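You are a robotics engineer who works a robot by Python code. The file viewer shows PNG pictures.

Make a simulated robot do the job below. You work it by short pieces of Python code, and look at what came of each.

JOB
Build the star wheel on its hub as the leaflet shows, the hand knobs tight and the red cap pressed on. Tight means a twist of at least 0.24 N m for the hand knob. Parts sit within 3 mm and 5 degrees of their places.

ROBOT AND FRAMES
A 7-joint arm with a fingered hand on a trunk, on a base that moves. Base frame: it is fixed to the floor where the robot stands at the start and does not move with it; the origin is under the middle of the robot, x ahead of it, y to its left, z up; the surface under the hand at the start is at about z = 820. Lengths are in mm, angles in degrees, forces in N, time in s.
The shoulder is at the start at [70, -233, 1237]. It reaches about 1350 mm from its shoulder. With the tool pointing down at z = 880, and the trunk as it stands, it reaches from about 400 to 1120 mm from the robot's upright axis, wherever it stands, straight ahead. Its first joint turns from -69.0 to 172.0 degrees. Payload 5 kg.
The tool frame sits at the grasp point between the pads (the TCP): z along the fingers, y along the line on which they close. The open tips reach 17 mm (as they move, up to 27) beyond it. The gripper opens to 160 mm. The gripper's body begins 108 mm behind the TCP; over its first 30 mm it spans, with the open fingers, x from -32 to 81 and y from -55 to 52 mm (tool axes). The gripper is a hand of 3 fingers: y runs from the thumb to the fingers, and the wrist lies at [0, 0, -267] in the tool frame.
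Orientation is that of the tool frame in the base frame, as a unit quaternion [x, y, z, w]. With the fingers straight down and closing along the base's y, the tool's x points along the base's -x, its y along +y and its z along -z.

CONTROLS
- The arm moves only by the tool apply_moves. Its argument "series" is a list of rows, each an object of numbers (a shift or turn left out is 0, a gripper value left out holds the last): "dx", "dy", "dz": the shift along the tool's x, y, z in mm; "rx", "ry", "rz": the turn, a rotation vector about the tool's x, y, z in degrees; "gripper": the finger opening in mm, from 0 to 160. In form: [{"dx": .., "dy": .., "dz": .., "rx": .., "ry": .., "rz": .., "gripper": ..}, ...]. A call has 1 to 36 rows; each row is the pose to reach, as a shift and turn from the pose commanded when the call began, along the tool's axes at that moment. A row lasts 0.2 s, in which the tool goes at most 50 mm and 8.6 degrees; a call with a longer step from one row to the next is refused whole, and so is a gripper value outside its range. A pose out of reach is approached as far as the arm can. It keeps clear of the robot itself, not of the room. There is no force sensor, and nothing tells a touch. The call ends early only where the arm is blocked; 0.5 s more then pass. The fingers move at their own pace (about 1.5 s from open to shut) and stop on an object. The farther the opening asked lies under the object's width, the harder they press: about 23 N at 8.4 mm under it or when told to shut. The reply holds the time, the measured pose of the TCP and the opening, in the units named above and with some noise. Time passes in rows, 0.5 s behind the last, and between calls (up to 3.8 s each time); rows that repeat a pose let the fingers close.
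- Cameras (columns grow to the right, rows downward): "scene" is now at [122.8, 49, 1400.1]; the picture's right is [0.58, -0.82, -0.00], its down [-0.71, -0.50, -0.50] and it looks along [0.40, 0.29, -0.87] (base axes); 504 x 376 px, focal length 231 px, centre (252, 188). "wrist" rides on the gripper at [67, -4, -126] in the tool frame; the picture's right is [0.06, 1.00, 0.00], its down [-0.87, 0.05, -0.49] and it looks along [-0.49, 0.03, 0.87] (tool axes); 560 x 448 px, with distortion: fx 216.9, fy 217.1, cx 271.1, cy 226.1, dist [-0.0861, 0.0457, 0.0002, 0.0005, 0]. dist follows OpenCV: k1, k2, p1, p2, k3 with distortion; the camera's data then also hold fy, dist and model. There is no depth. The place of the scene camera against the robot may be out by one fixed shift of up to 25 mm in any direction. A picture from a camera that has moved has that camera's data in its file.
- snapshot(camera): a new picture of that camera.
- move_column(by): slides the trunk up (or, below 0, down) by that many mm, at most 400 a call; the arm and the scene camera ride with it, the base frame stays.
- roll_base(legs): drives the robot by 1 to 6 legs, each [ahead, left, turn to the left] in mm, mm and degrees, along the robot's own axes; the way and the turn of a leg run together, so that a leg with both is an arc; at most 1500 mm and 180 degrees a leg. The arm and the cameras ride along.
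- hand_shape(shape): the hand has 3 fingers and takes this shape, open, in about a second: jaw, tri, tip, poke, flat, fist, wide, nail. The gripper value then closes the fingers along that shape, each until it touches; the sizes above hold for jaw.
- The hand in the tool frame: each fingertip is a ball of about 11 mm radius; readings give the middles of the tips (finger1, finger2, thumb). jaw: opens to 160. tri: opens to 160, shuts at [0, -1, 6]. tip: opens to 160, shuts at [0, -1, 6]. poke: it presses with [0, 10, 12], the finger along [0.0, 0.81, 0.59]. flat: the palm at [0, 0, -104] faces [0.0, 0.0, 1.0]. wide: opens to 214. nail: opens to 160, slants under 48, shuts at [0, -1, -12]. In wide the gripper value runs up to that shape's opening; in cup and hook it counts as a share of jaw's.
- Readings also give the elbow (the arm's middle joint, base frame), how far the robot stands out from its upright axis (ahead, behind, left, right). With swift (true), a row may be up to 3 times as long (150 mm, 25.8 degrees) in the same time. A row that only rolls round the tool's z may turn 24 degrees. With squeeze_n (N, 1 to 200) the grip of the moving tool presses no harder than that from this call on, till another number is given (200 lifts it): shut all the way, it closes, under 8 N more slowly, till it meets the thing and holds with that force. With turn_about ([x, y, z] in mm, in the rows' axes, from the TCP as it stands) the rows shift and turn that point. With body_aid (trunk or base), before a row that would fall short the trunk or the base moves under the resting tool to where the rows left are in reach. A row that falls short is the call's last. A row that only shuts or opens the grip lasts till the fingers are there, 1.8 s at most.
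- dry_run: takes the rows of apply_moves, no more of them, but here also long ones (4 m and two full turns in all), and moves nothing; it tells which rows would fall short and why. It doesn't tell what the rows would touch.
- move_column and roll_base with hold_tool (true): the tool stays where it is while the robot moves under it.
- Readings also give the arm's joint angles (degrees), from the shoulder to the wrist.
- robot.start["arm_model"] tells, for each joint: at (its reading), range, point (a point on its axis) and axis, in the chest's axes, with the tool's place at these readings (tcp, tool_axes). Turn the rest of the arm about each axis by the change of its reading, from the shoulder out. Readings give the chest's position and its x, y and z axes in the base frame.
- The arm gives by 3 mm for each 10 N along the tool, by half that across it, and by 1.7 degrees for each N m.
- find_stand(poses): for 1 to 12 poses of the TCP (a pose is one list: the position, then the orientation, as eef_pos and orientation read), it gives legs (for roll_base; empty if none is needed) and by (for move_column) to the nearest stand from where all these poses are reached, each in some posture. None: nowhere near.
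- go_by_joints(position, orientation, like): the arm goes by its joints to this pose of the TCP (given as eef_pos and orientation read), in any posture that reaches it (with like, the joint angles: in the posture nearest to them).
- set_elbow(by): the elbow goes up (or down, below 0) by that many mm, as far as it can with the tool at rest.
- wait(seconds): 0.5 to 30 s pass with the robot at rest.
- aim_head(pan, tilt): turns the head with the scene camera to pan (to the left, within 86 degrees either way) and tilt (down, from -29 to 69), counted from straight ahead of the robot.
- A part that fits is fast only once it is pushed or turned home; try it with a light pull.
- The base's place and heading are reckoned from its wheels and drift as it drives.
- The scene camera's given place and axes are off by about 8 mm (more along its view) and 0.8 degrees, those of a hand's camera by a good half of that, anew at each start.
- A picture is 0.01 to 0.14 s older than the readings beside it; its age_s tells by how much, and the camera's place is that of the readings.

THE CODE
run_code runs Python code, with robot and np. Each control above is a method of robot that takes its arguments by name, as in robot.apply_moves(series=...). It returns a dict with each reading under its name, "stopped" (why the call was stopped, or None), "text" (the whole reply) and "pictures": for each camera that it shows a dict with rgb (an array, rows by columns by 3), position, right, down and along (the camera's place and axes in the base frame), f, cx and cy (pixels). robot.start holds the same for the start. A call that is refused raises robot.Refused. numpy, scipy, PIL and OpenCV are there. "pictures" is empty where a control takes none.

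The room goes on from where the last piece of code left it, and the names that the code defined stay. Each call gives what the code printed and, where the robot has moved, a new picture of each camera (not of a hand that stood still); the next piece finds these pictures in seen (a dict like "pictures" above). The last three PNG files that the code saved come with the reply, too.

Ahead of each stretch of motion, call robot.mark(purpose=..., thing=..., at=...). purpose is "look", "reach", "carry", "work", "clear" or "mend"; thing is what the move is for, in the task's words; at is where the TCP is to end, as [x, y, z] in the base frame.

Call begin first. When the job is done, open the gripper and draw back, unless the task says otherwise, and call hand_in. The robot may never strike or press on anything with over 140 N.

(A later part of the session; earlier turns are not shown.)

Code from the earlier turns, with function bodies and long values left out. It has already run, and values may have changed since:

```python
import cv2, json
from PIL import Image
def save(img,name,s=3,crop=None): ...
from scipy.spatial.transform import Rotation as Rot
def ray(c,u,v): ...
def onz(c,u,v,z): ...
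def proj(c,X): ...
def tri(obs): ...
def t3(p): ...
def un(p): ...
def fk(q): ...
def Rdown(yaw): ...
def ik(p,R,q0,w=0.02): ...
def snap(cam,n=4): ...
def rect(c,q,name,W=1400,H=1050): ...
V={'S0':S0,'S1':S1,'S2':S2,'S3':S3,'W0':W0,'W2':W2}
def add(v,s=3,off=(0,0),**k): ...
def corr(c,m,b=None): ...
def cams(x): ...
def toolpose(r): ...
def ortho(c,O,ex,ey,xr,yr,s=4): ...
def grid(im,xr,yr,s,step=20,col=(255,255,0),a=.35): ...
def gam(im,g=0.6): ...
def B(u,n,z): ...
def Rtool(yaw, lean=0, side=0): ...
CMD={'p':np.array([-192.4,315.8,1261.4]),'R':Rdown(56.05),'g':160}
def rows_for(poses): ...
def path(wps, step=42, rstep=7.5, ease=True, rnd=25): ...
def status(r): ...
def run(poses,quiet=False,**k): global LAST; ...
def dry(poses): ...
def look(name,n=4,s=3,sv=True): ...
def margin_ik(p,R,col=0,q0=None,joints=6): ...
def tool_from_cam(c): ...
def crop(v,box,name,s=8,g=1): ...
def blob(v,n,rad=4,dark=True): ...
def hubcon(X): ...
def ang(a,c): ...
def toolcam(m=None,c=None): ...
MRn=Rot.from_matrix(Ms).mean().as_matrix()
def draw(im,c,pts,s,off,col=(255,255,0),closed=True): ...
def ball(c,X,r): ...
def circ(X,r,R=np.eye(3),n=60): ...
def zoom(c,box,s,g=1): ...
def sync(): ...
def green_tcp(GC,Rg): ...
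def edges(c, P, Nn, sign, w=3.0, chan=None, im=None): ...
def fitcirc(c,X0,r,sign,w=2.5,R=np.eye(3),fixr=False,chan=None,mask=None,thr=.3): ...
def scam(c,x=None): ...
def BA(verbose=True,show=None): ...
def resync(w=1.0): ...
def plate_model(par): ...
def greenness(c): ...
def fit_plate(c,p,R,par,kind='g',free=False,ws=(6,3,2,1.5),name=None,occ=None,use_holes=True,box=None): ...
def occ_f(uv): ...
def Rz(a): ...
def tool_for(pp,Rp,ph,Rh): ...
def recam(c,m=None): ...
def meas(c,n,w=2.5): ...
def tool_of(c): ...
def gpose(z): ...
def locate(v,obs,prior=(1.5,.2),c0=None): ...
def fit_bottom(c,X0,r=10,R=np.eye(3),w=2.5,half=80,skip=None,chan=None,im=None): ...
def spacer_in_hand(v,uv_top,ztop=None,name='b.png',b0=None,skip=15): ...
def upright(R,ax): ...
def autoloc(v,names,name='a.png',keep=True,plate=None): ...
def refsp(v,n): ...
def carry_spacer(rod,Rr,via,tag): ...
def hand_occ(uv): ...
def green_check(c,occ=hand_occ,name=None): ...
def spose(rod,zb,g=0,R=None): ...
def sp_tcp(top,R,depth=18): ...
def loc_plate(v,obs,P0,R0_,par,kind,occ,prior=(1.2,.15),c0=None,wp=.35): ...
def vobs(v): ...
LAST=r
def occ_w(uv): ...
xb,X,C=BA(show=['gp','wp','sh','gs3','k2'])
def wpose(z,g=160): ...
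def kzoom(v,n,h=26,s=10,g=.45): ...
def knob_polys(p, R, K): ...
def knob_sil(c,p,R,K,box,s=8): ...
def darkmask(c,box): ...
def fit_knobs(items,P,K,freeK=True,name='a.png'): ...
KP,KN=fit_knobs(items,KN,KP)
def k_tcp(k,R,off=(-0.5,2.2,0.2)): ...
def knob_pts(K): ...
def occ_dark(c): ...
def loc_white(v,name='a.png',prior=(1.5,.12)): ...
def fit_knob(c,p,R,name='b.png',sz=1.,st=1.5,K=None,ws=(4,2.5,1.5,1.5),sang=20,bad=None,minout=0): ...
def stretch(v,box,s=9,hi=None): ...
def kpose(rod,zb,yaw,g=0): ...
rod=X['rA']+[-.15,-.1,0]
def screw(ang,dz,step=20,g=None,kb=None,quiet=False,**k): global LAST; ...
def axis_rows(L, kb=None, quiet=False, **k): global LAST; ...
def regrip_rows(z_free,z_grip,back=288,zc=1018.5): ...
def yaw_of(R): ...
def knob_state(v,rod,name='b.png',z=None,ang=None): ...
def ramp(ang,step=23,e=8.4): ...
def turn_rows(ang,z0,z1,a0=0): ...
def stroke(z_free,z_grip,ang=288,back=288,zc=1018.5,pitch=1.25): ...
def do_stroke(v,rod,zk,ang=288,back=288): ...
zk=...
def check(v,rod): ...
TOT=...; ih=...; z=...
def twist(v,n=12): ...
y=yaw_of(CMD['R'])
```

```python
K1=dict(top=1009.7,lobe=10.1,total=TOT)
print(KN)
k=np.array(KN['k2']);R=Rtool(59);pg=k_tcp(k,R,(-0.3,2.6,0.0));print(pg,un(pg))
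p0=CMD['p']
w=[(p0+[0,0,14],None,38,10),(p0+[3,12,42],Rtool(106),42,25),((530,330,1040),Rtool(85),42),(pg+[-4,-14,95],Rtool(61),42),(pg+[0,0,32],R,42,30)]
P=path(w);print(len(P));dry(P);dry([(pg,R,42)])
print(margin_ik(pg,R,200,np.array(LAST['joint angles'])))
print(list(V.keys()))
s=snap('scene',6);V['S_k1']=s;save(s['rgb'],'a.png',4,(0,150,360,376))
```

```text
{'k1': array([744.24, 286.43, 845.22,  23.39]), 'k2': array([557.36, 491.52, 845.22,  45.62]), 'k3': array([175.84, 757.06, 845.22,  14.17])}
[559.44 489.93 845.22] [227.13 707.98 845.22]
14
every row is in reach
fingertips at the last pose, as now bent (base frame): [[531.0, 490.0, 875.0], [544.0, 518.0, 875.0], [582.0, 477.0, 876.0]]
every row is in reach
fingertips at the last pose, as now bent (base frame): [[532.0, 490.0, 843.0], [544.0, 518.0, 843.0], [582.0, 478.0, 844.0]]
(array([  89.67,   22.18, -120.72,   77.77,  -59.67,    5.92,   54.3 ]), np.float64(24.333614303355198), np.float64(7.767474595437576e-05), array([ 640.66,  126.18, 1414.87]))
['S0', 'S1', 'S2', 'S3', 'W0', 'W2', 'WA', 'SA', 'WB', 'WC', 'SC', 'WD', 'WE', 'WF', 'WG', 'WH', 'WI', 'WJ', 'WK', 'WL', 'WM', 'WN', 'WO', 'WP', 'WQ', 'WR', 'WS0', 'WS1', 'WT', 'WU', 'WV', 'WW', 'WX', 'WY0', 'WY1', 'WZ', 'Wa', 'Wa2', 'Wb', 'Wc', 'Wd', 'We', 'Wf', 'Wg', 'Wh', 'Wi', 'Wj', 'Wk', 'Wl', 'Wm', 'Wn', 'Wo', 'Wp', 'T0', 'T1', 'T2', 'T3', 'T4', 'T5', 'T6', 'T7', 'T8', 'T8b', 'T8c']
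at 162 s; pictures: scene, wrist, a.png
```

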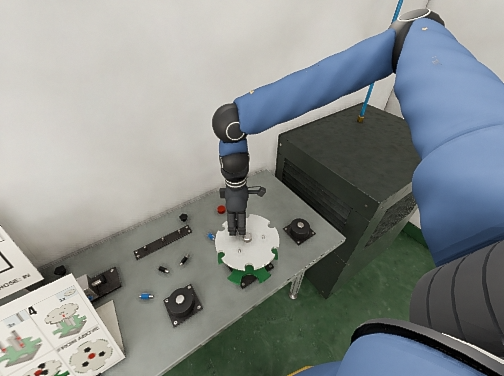

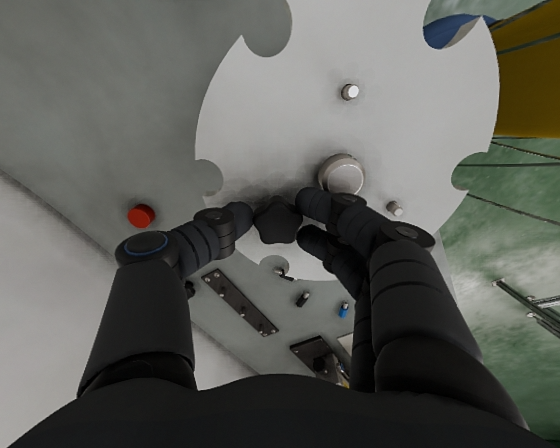

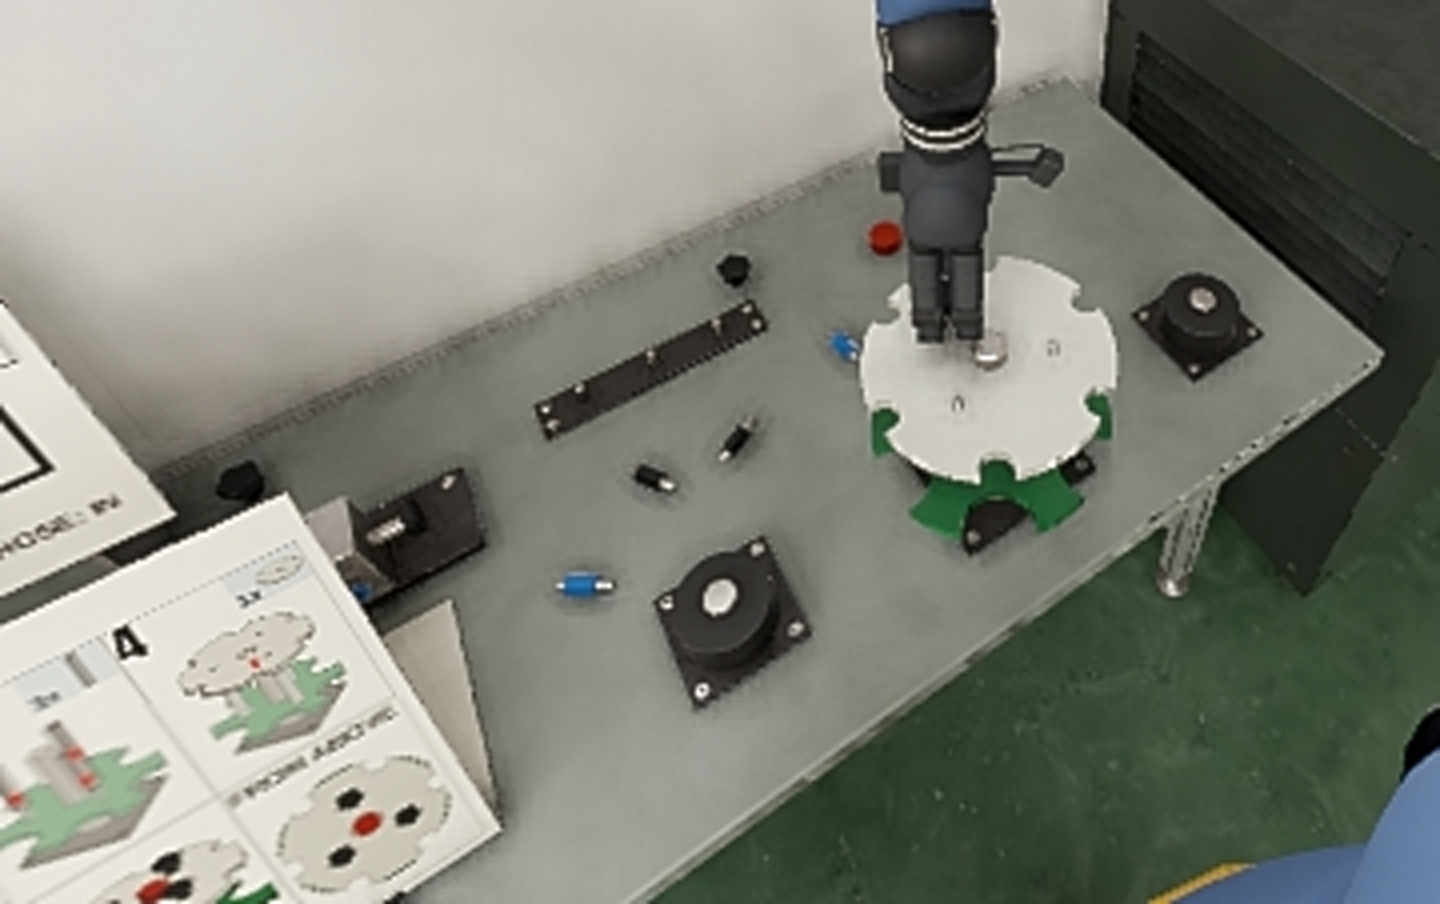

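```python
def line(a,b,n=30): return np.linspace(np.array(a,float),np.array(b,float),n)
ims=[]
for v,box in (('T1',(0,60,220,360)),('T2',(340,20,560,320))):
    c=C[v];im=zoom(c,box,4,.7)
    for n_,col in ((765,(0,255,0)),(785,(255,0,0))):
        for q in (proj(c,np.array([B(u,n_,820.5) for u in np.arange(0,600,20.)]))-box[:2]+.5)*4-.5: cv2.circle(im,tuple(np.round(q).astype(int)),2,col,-1)
    ims.append(im)
Image.fromarray(np.hstack(ims)).save('a.png')
```

```text
at 162 s; pictures: a.png
```

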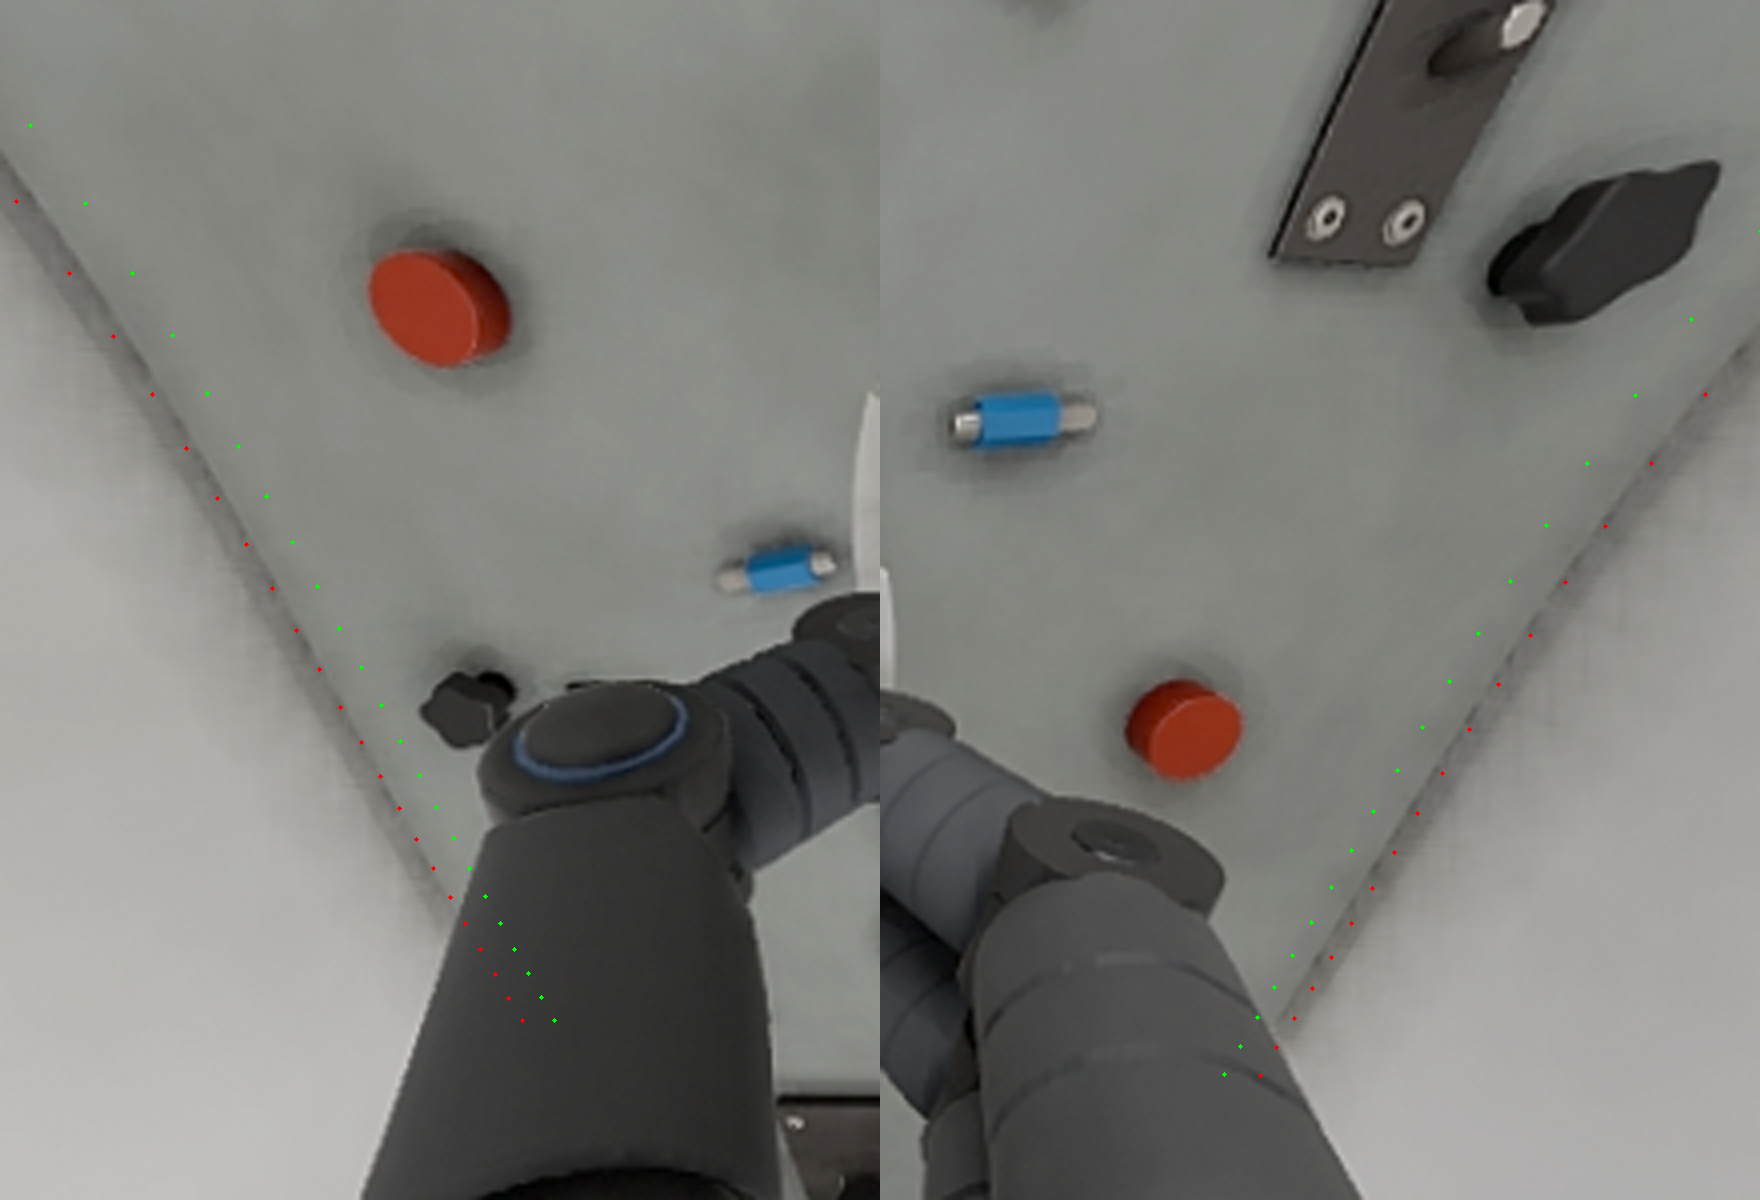

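```python
robot.mark(purpose='reach',thing='second hand knob',at=pg.round(1).tolist())
run(P)
c=look('U0');c=recam(c);C['U0']=c
p,Rk=fit_knob(c,k[:3].copy(),Rz(k[3]),sz=.3,st=.05,minout=30);print(p,np.degrees(np.arctan2(Rk[1,0],Rk[0,0])));pt,Rt=tool_of(c);print(pt-CMD['p'],Rt.T@(p-pt))
```

```text
t 165.0 stopped None pos [560.  491.9 881.3] err [0.56 1.97 4.08] rot err [ 0.11 -0.2   0.23] grip 41.2 tips [[15.3, 31.1, 6.1], [-14.6, 31.7, 5.8], [-0.3, -31.8, 5.3]] 
 q [88.7, 24.3, -114.0, 79.6, -65.6, 2.6, 53.0] elbow [651.8, 111.6, 1420.6] chest [-32.2, -136.9, 1447.4]
numpy/_core/fromnumeric.py:3860: RuntimeWarning: Mean of empty slice.
  return _methods._mean(a, axis=axis, dtype=dtype,
numpy/_core/_methods.py:144: RuntimeWarning: invalid value encountered in scalar divide
  ret = ret.dtype.type(ret / rcount)
 knob n 0 [0, 0, 0] med nan delta [0. 0. 0. 0. 0. 0.]
[557.36 491.52 845.22] 45.617896281967234
[0.04 2.06 2.2 ] [ 1.53  1.59 34.19]
at 165 s; pictures: scene, wrist, U0.png, b.png
```

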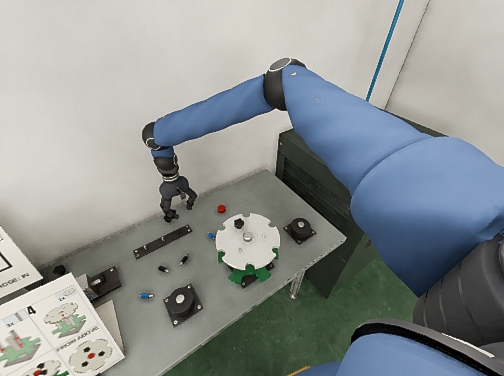

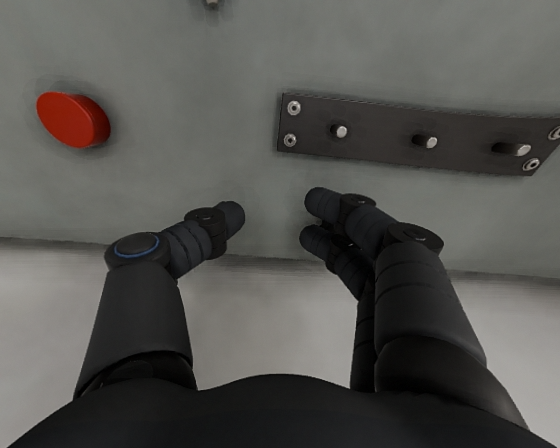

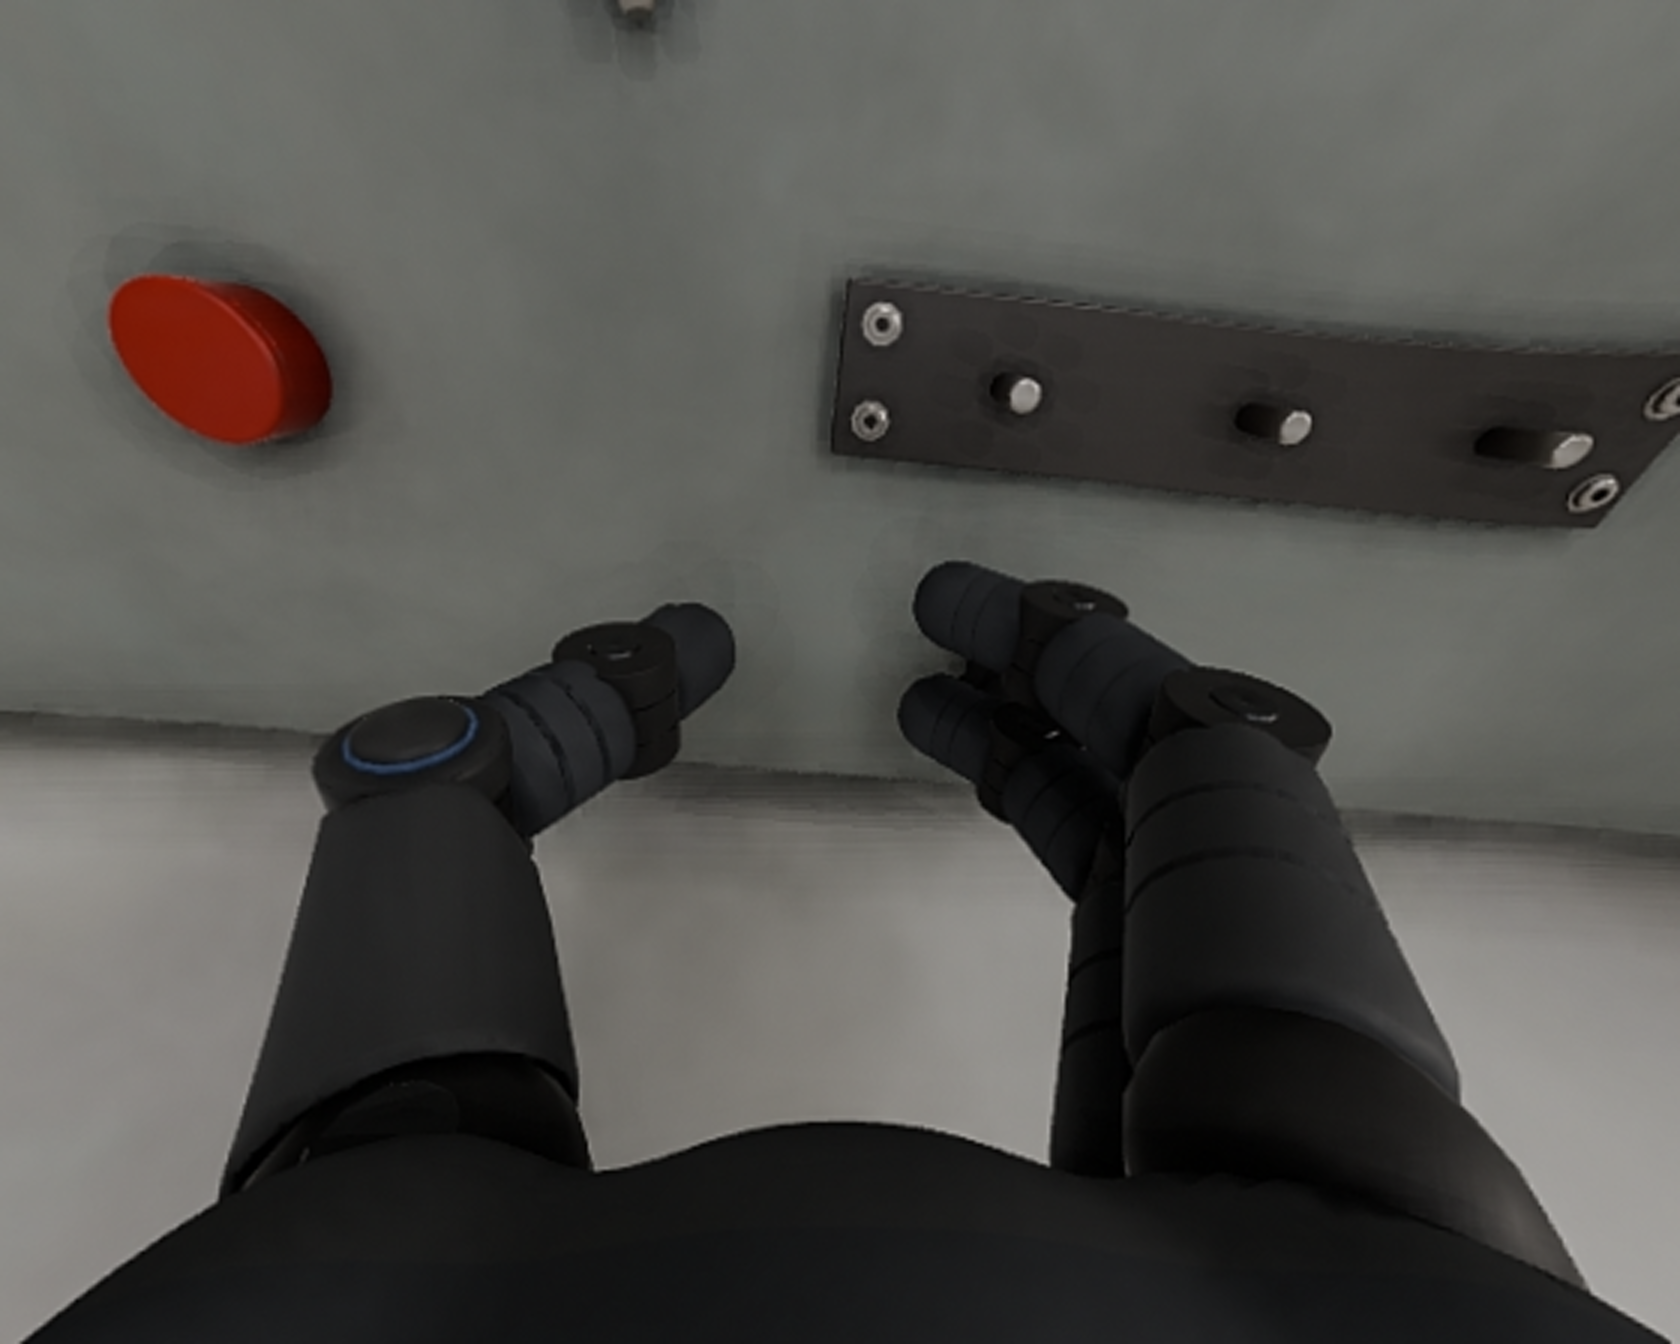

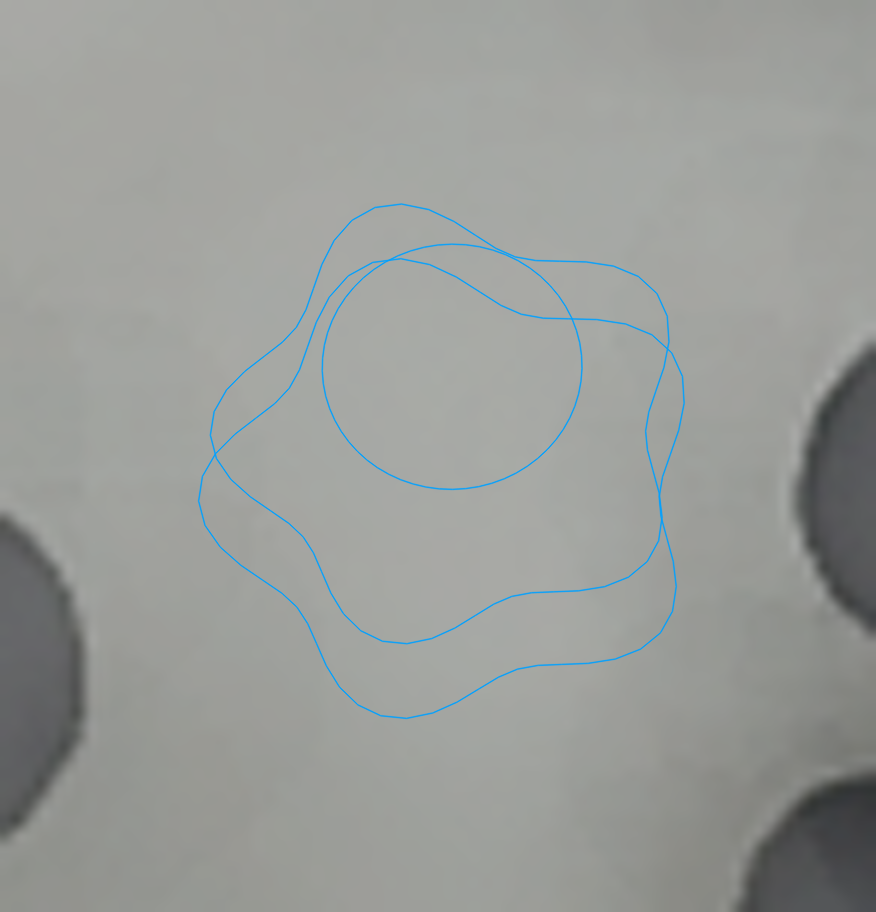

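```python
ims=[]
for v in ('T1','T2','T4','U0'):
    c=C[v];q=proj(c,k[:3])[0].astype(int);x0=int(np.clip(q[0]-70,0,420));y0_=int(np.clip(q[1]-70,0,308));box=(x0,y0_,x0+140,y0_+140)
    im=zoom(c,box,6,.55)
    for a in knob_polys(k[:3],Rz(k[3]),KP): draw(im,c,a,6,box[:2],(0,160,255))
    ims.append(im)
Image.fromarray(np.vstack([np.hstack(ims[:2]),np.hstack(ims[2:])])).save('a.png')
s=snap('scene',6);V['S_u0']=s;save(s['rgb'],'b.png',10,(120,160,280,280))
```

```text
at 165 s; pictures: a.png, b.png
```

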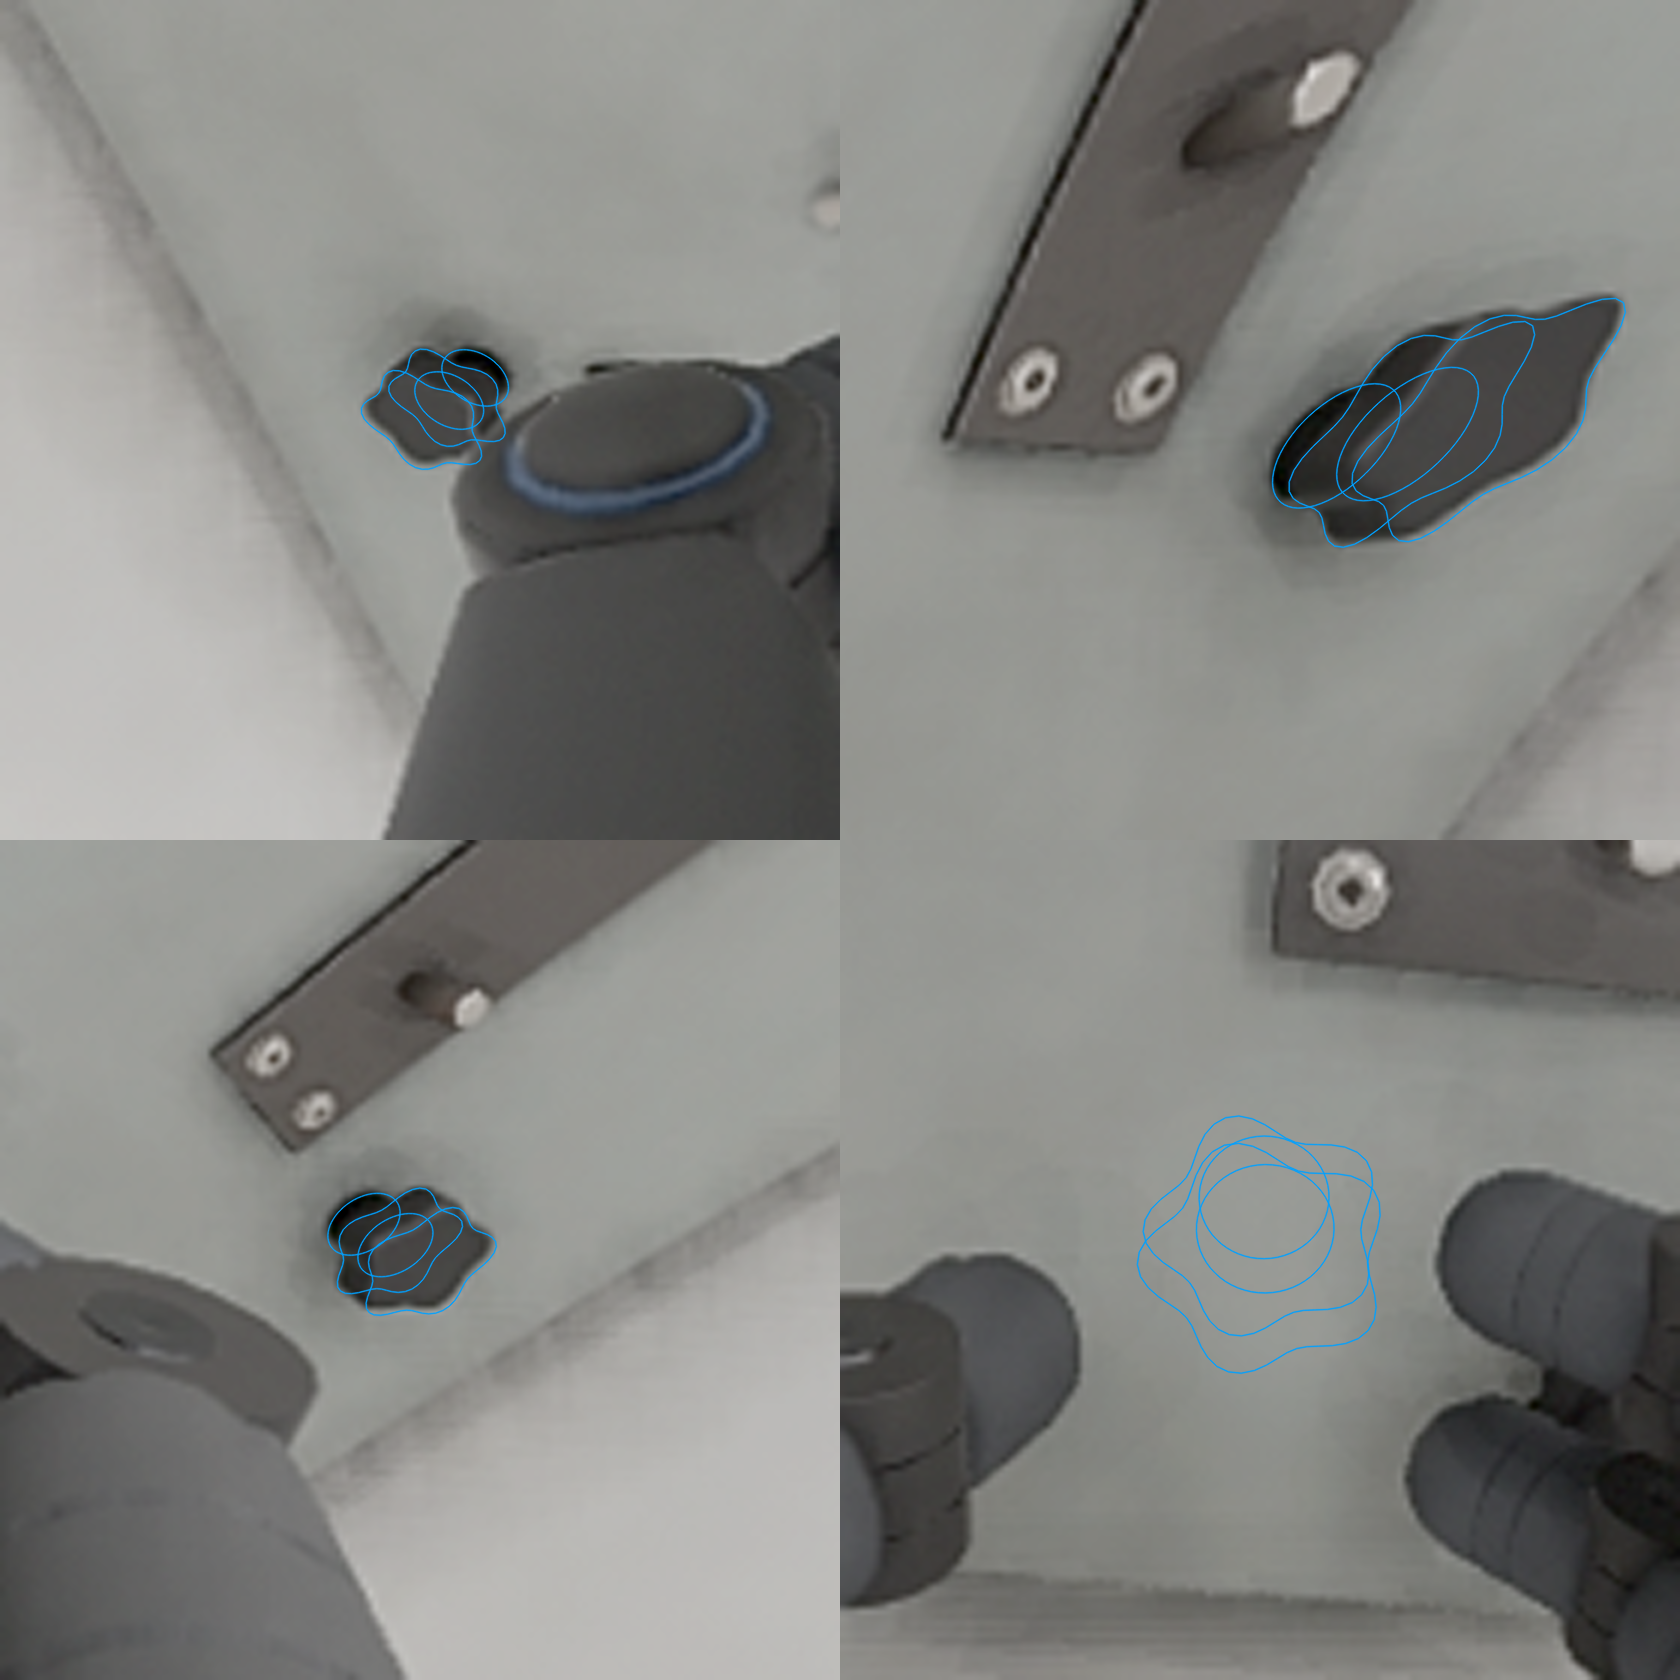

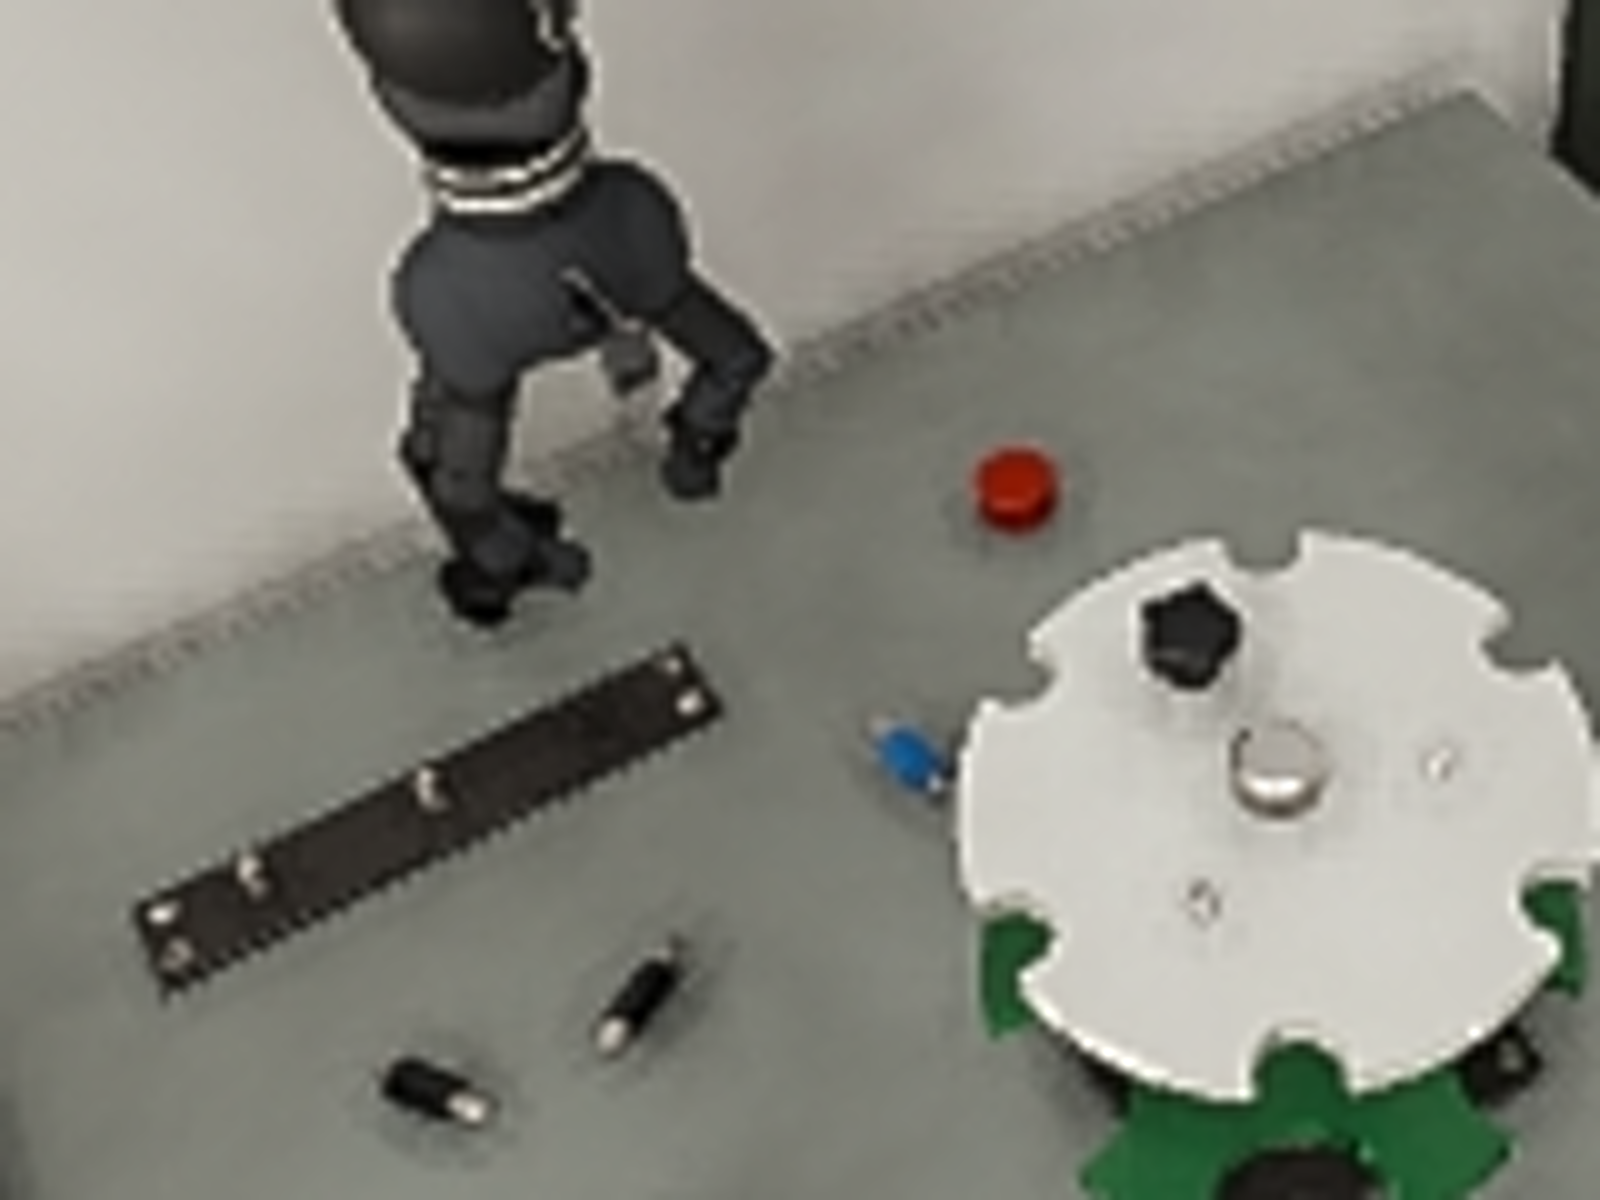

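```python
ims=[]
for v in ('S_k1','S_u0'):
    ims.append(zoom(V[v],(150,195,205,240),16,.6))
Image.fromarray(np.hstack(ims)).save('a.png')
look('U0b',n=12,sv=False);Image.fromarray(stretch('U0b',(290,180,380,270),14,hi=60)).save('b.png')
for v,uv in (('S_k1',(183.8,221.3)),('S_u0',(168.1,221.7))):
    for cc in (V[v],):
        p=onz(cc,*uv,820.5);print(v,p,un(p))
```

```text
S_k1 [580.95 484.82 820.5 ] [248.2  714.68 820.5 ]
S_u0 [548.31 546.03 820.5 ] [188.7  750.33 820.5 ]
at 165 s; pictures: a.png, b.png
```

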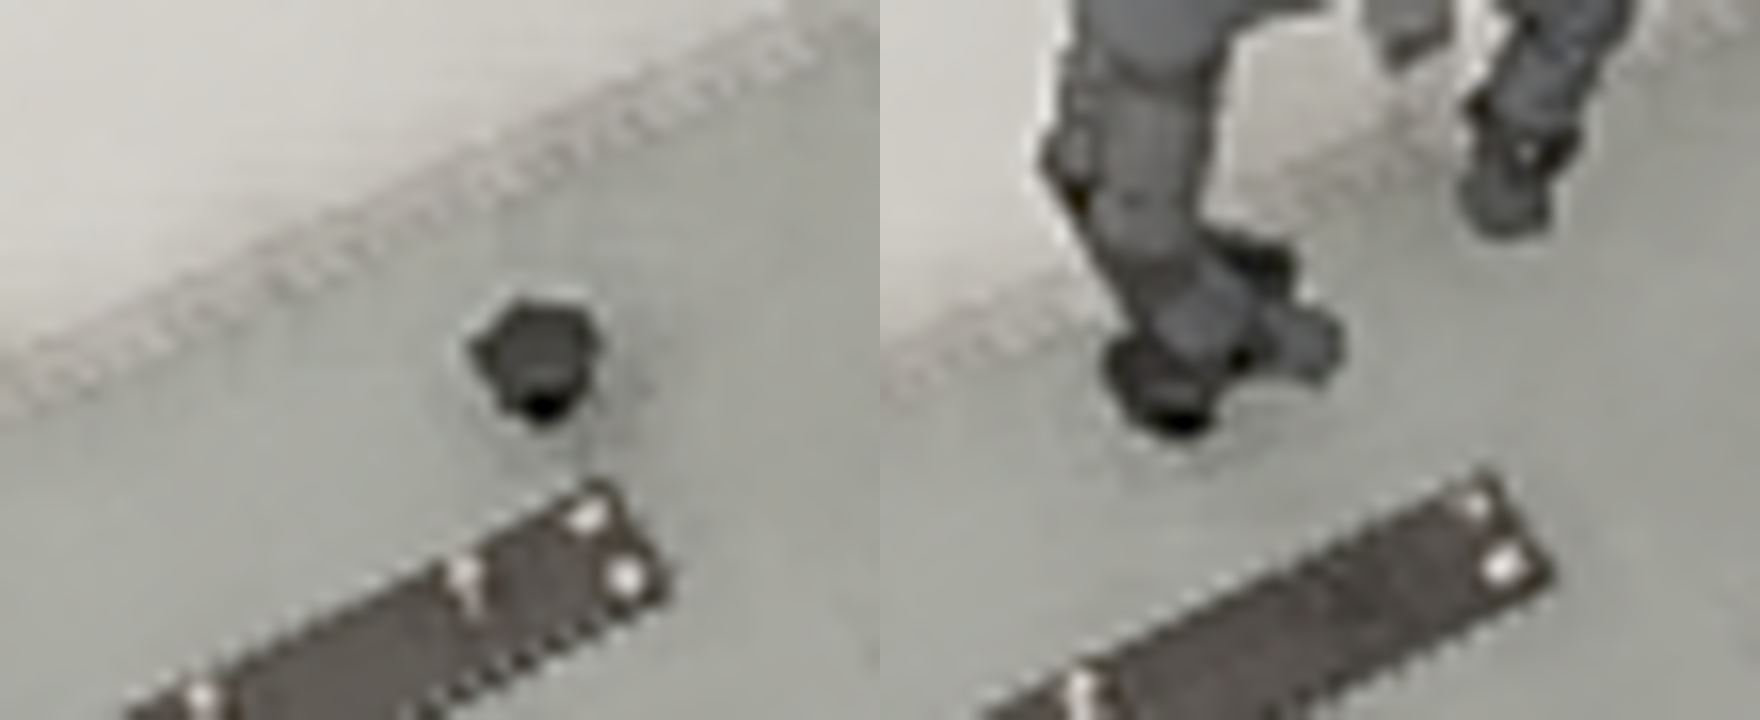

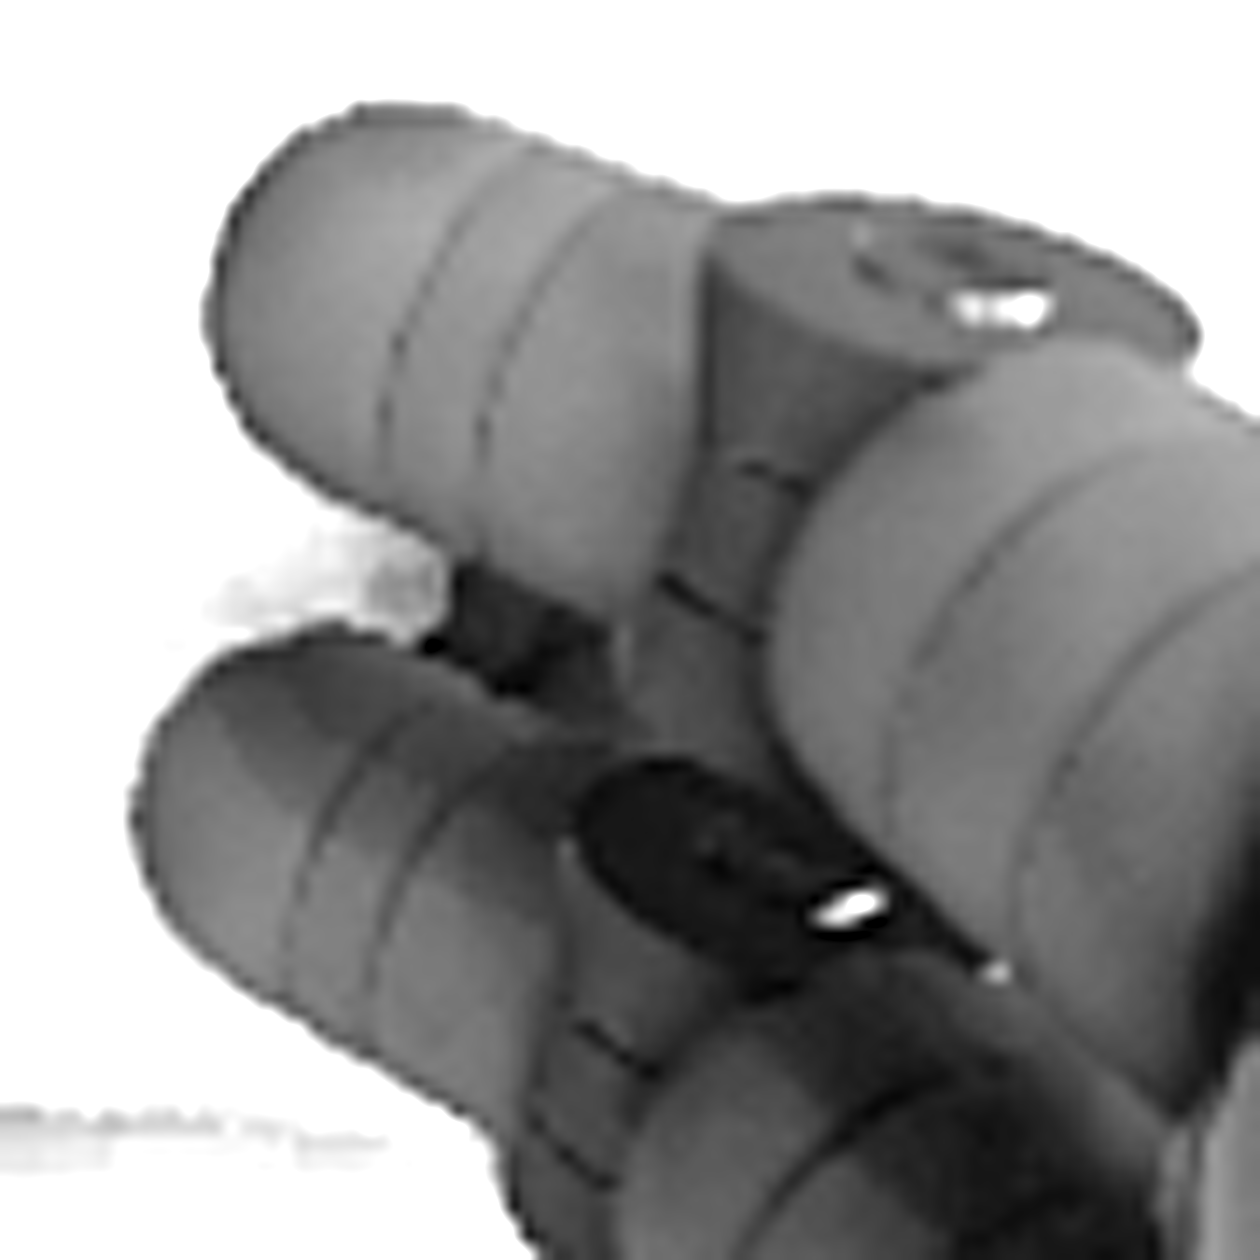

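```python
def P16(x,y,i): return (150+(x-880*i+.5)/16-.5,195+(y+.5)/16-.5)
a=scam(V['S_k1']);b=scam(V['S_u0'])
ra=np.mean([onz(a,*P16(*q,0),826) for q in((590,515),(625,577))],0);rb=np.mean([onz(b,*P16(*q,1),826) for q in((1476,503),(1502,563))],0)
fa=onz(a,*P16(543,424,0),820.5);fb=onz(b,*P16(1182,438,1),820.5)
d=(fb-rb)-(fa-ra);k2=k[:3]+d;print(d,k2,un(k2))
c=C['U0'];box=(290,180,380,270);im=cv2.cvtColor(stretch('U0b',box,14,hi=60),cv2.COLOR_GRAY2RGB)
for a_ in knob_polys(k2,Rz(45),KP): draw(im,c,a_,14,box[:2],(0,160,255))
Image.fromarray(im).save('a.png')
print([un(onz(c,u/3,v/3,820.5)) for u,v in((100,716),(750,768),(850,777),(1500,822))])
```

```text
[-33.97  55.21   0.  ] [523.39 546.73 845.22] [166.98 738.1  845.22]
[array([482.44, 779.44, 820.5 ]), array([246.21, 784.85, 820.5 ]), array([209.35, 786.36, 820.5 ]), array([-51.62, 791.9 , 820.5 ])]
at 165 s; pictures: a.png
```

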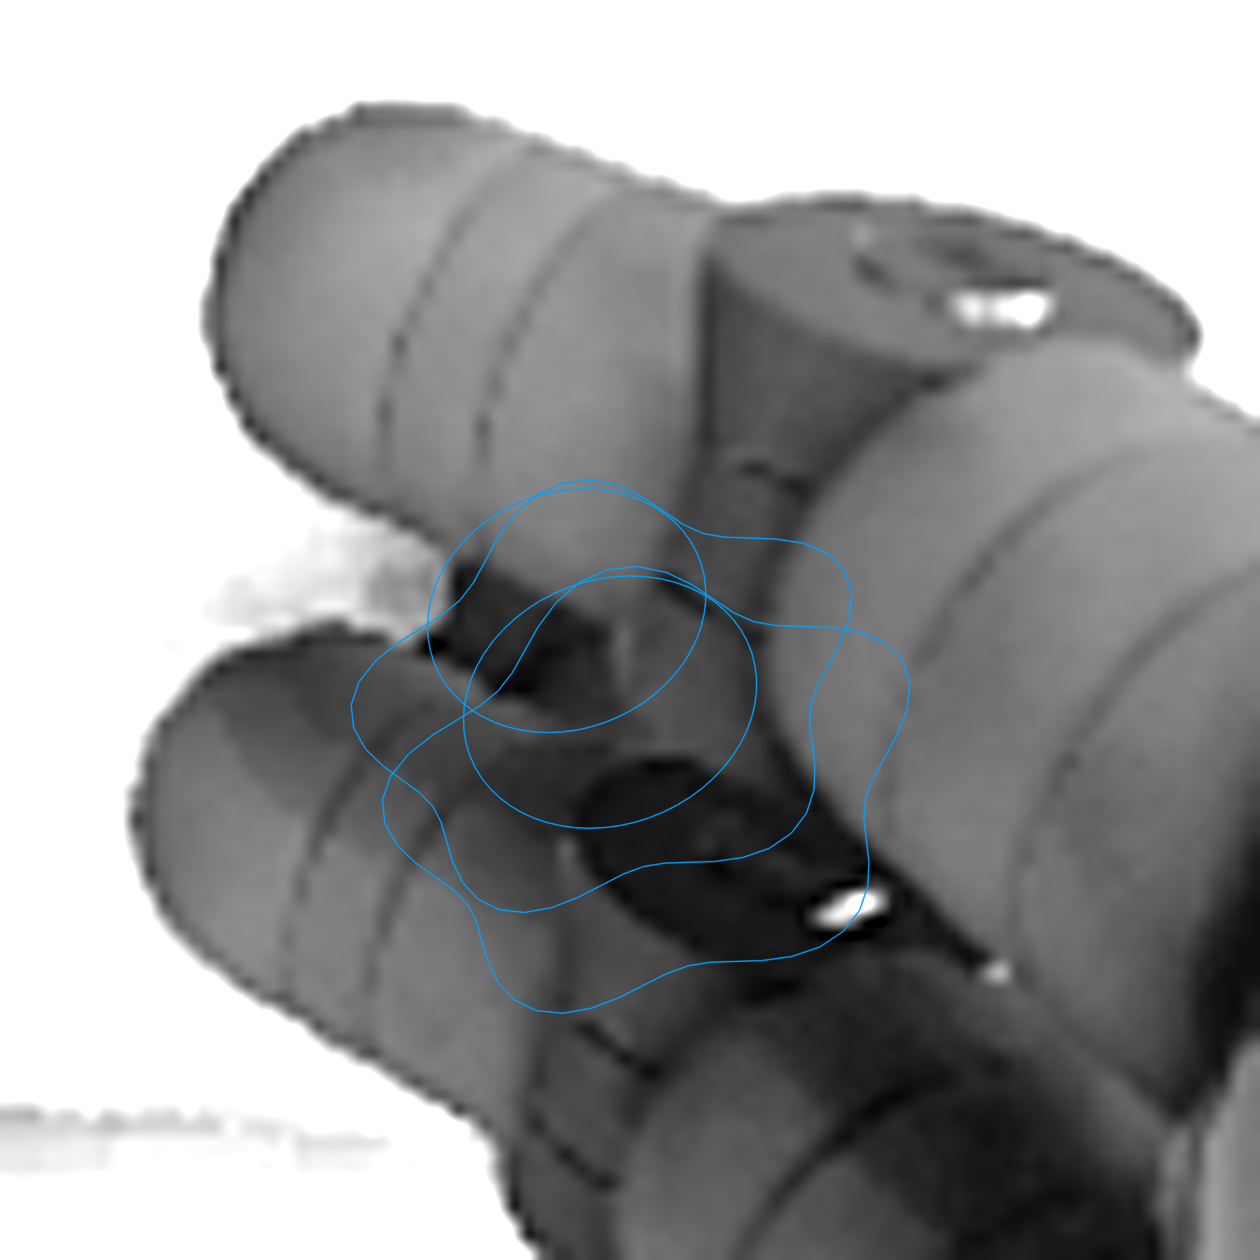

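```python
k2=k2+B(-1.5,0,0)
R=Rtool(58,-5);pg=k_tcp(k2,R,(0.2,2.6,0.0));print(pg,R[:,2])
robot.mark(purpose='reach',thing='second hand knob',at=pg.round(1).tolist())
run(path([(pg+[0,0,30],R,42)],step=22))
c=look('U1');c=recam(c);C['U1']=c
best=None
for a in range(0,72,9):
    import io,contextlib
    with contextlib.redirect_stdout(io.StringIO()) as f: p,Rk=fit_knob(c,k2.copy(),Rz(a),name=None,sz=.3,st=.05,minout=30,ws=(6,4,2.5,1.5,1.5))
    print(a,f.getvalue().strip(),p,np.degrees(np.arctan2(Rk[1,0],Rk[0,0]))%72)
```

```text
[524.42 546.3  845.23] [ 0.05  0.07 -1.  ]
t 166.4 stopped None pos [526.1 548.1 877.6] err [1.68 1.8  2.37] rot err [ 0.04 -0.36  0.2 ] grip 41.2 tips [[15.3, 31.1, 6.1], [-14.6, 31.7, 5.8], [-0.3, -31.8, 5.3]] 
 q [87.9, 19.9, -113.2, 77.8, -63.3, -1.9, 56.8] elbow [622.1, 147.1, 1411.2] chest [-32.7, -136.7, 1447.3]
0 knob n 10 [0, 8, 2] med 0.11 delta [-2.12 11.97  0.01  0.   -0.   41.51] [519.98 559.48 845.22] 41.51019992086961
9 knob n 11 [10, 1, 0] med 0.19 delta [ -9.97  10.07  -0.01   0.     0.   -56.05] [512.13 557.58 845.21] 24.950151677211558
18 knob n 10 [10, 0, 0] med 0.29 delta [ -6.9    7.87   0.     0.     0.   -37.47] [515.2  555.38 845.22] 52.53014118617182
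27 knob n 11 [11, 0, 0] med 0.16 delta [ -5.42   7.38  -0.01   0.     0.   -35.73] [516.69 554.89 845.21] 63.27045031024994
36 knob n 11 [2, 9, 0] med 0.15 delta [-2.36 10.86  0.    0.    0.   -1.64] [519.75 558.36 845.22] 34.362074155876364
45 knob n 65 [32, 24, 9] med 0.19 delta [-9.67 20.65 -0.03 -0.    0.   -0.63] [512.44 568.16 845.18] 44.36701576841306
54 knob n 0 [0, 0, 0] med nan delta [-23.88 -18.13  -0.    -0.     0.    -0.  ] [498.22 529.38 845.22] 53.99999999999999
63 knob n 6 [3, 3, 0] med 0.05 delta [-0.8   2.6   0.    0.    0.   26.45] [521.31 550.11 845.22] 17.445203793149517
at 166 s; pictures: scene, wrist, U1.png
```

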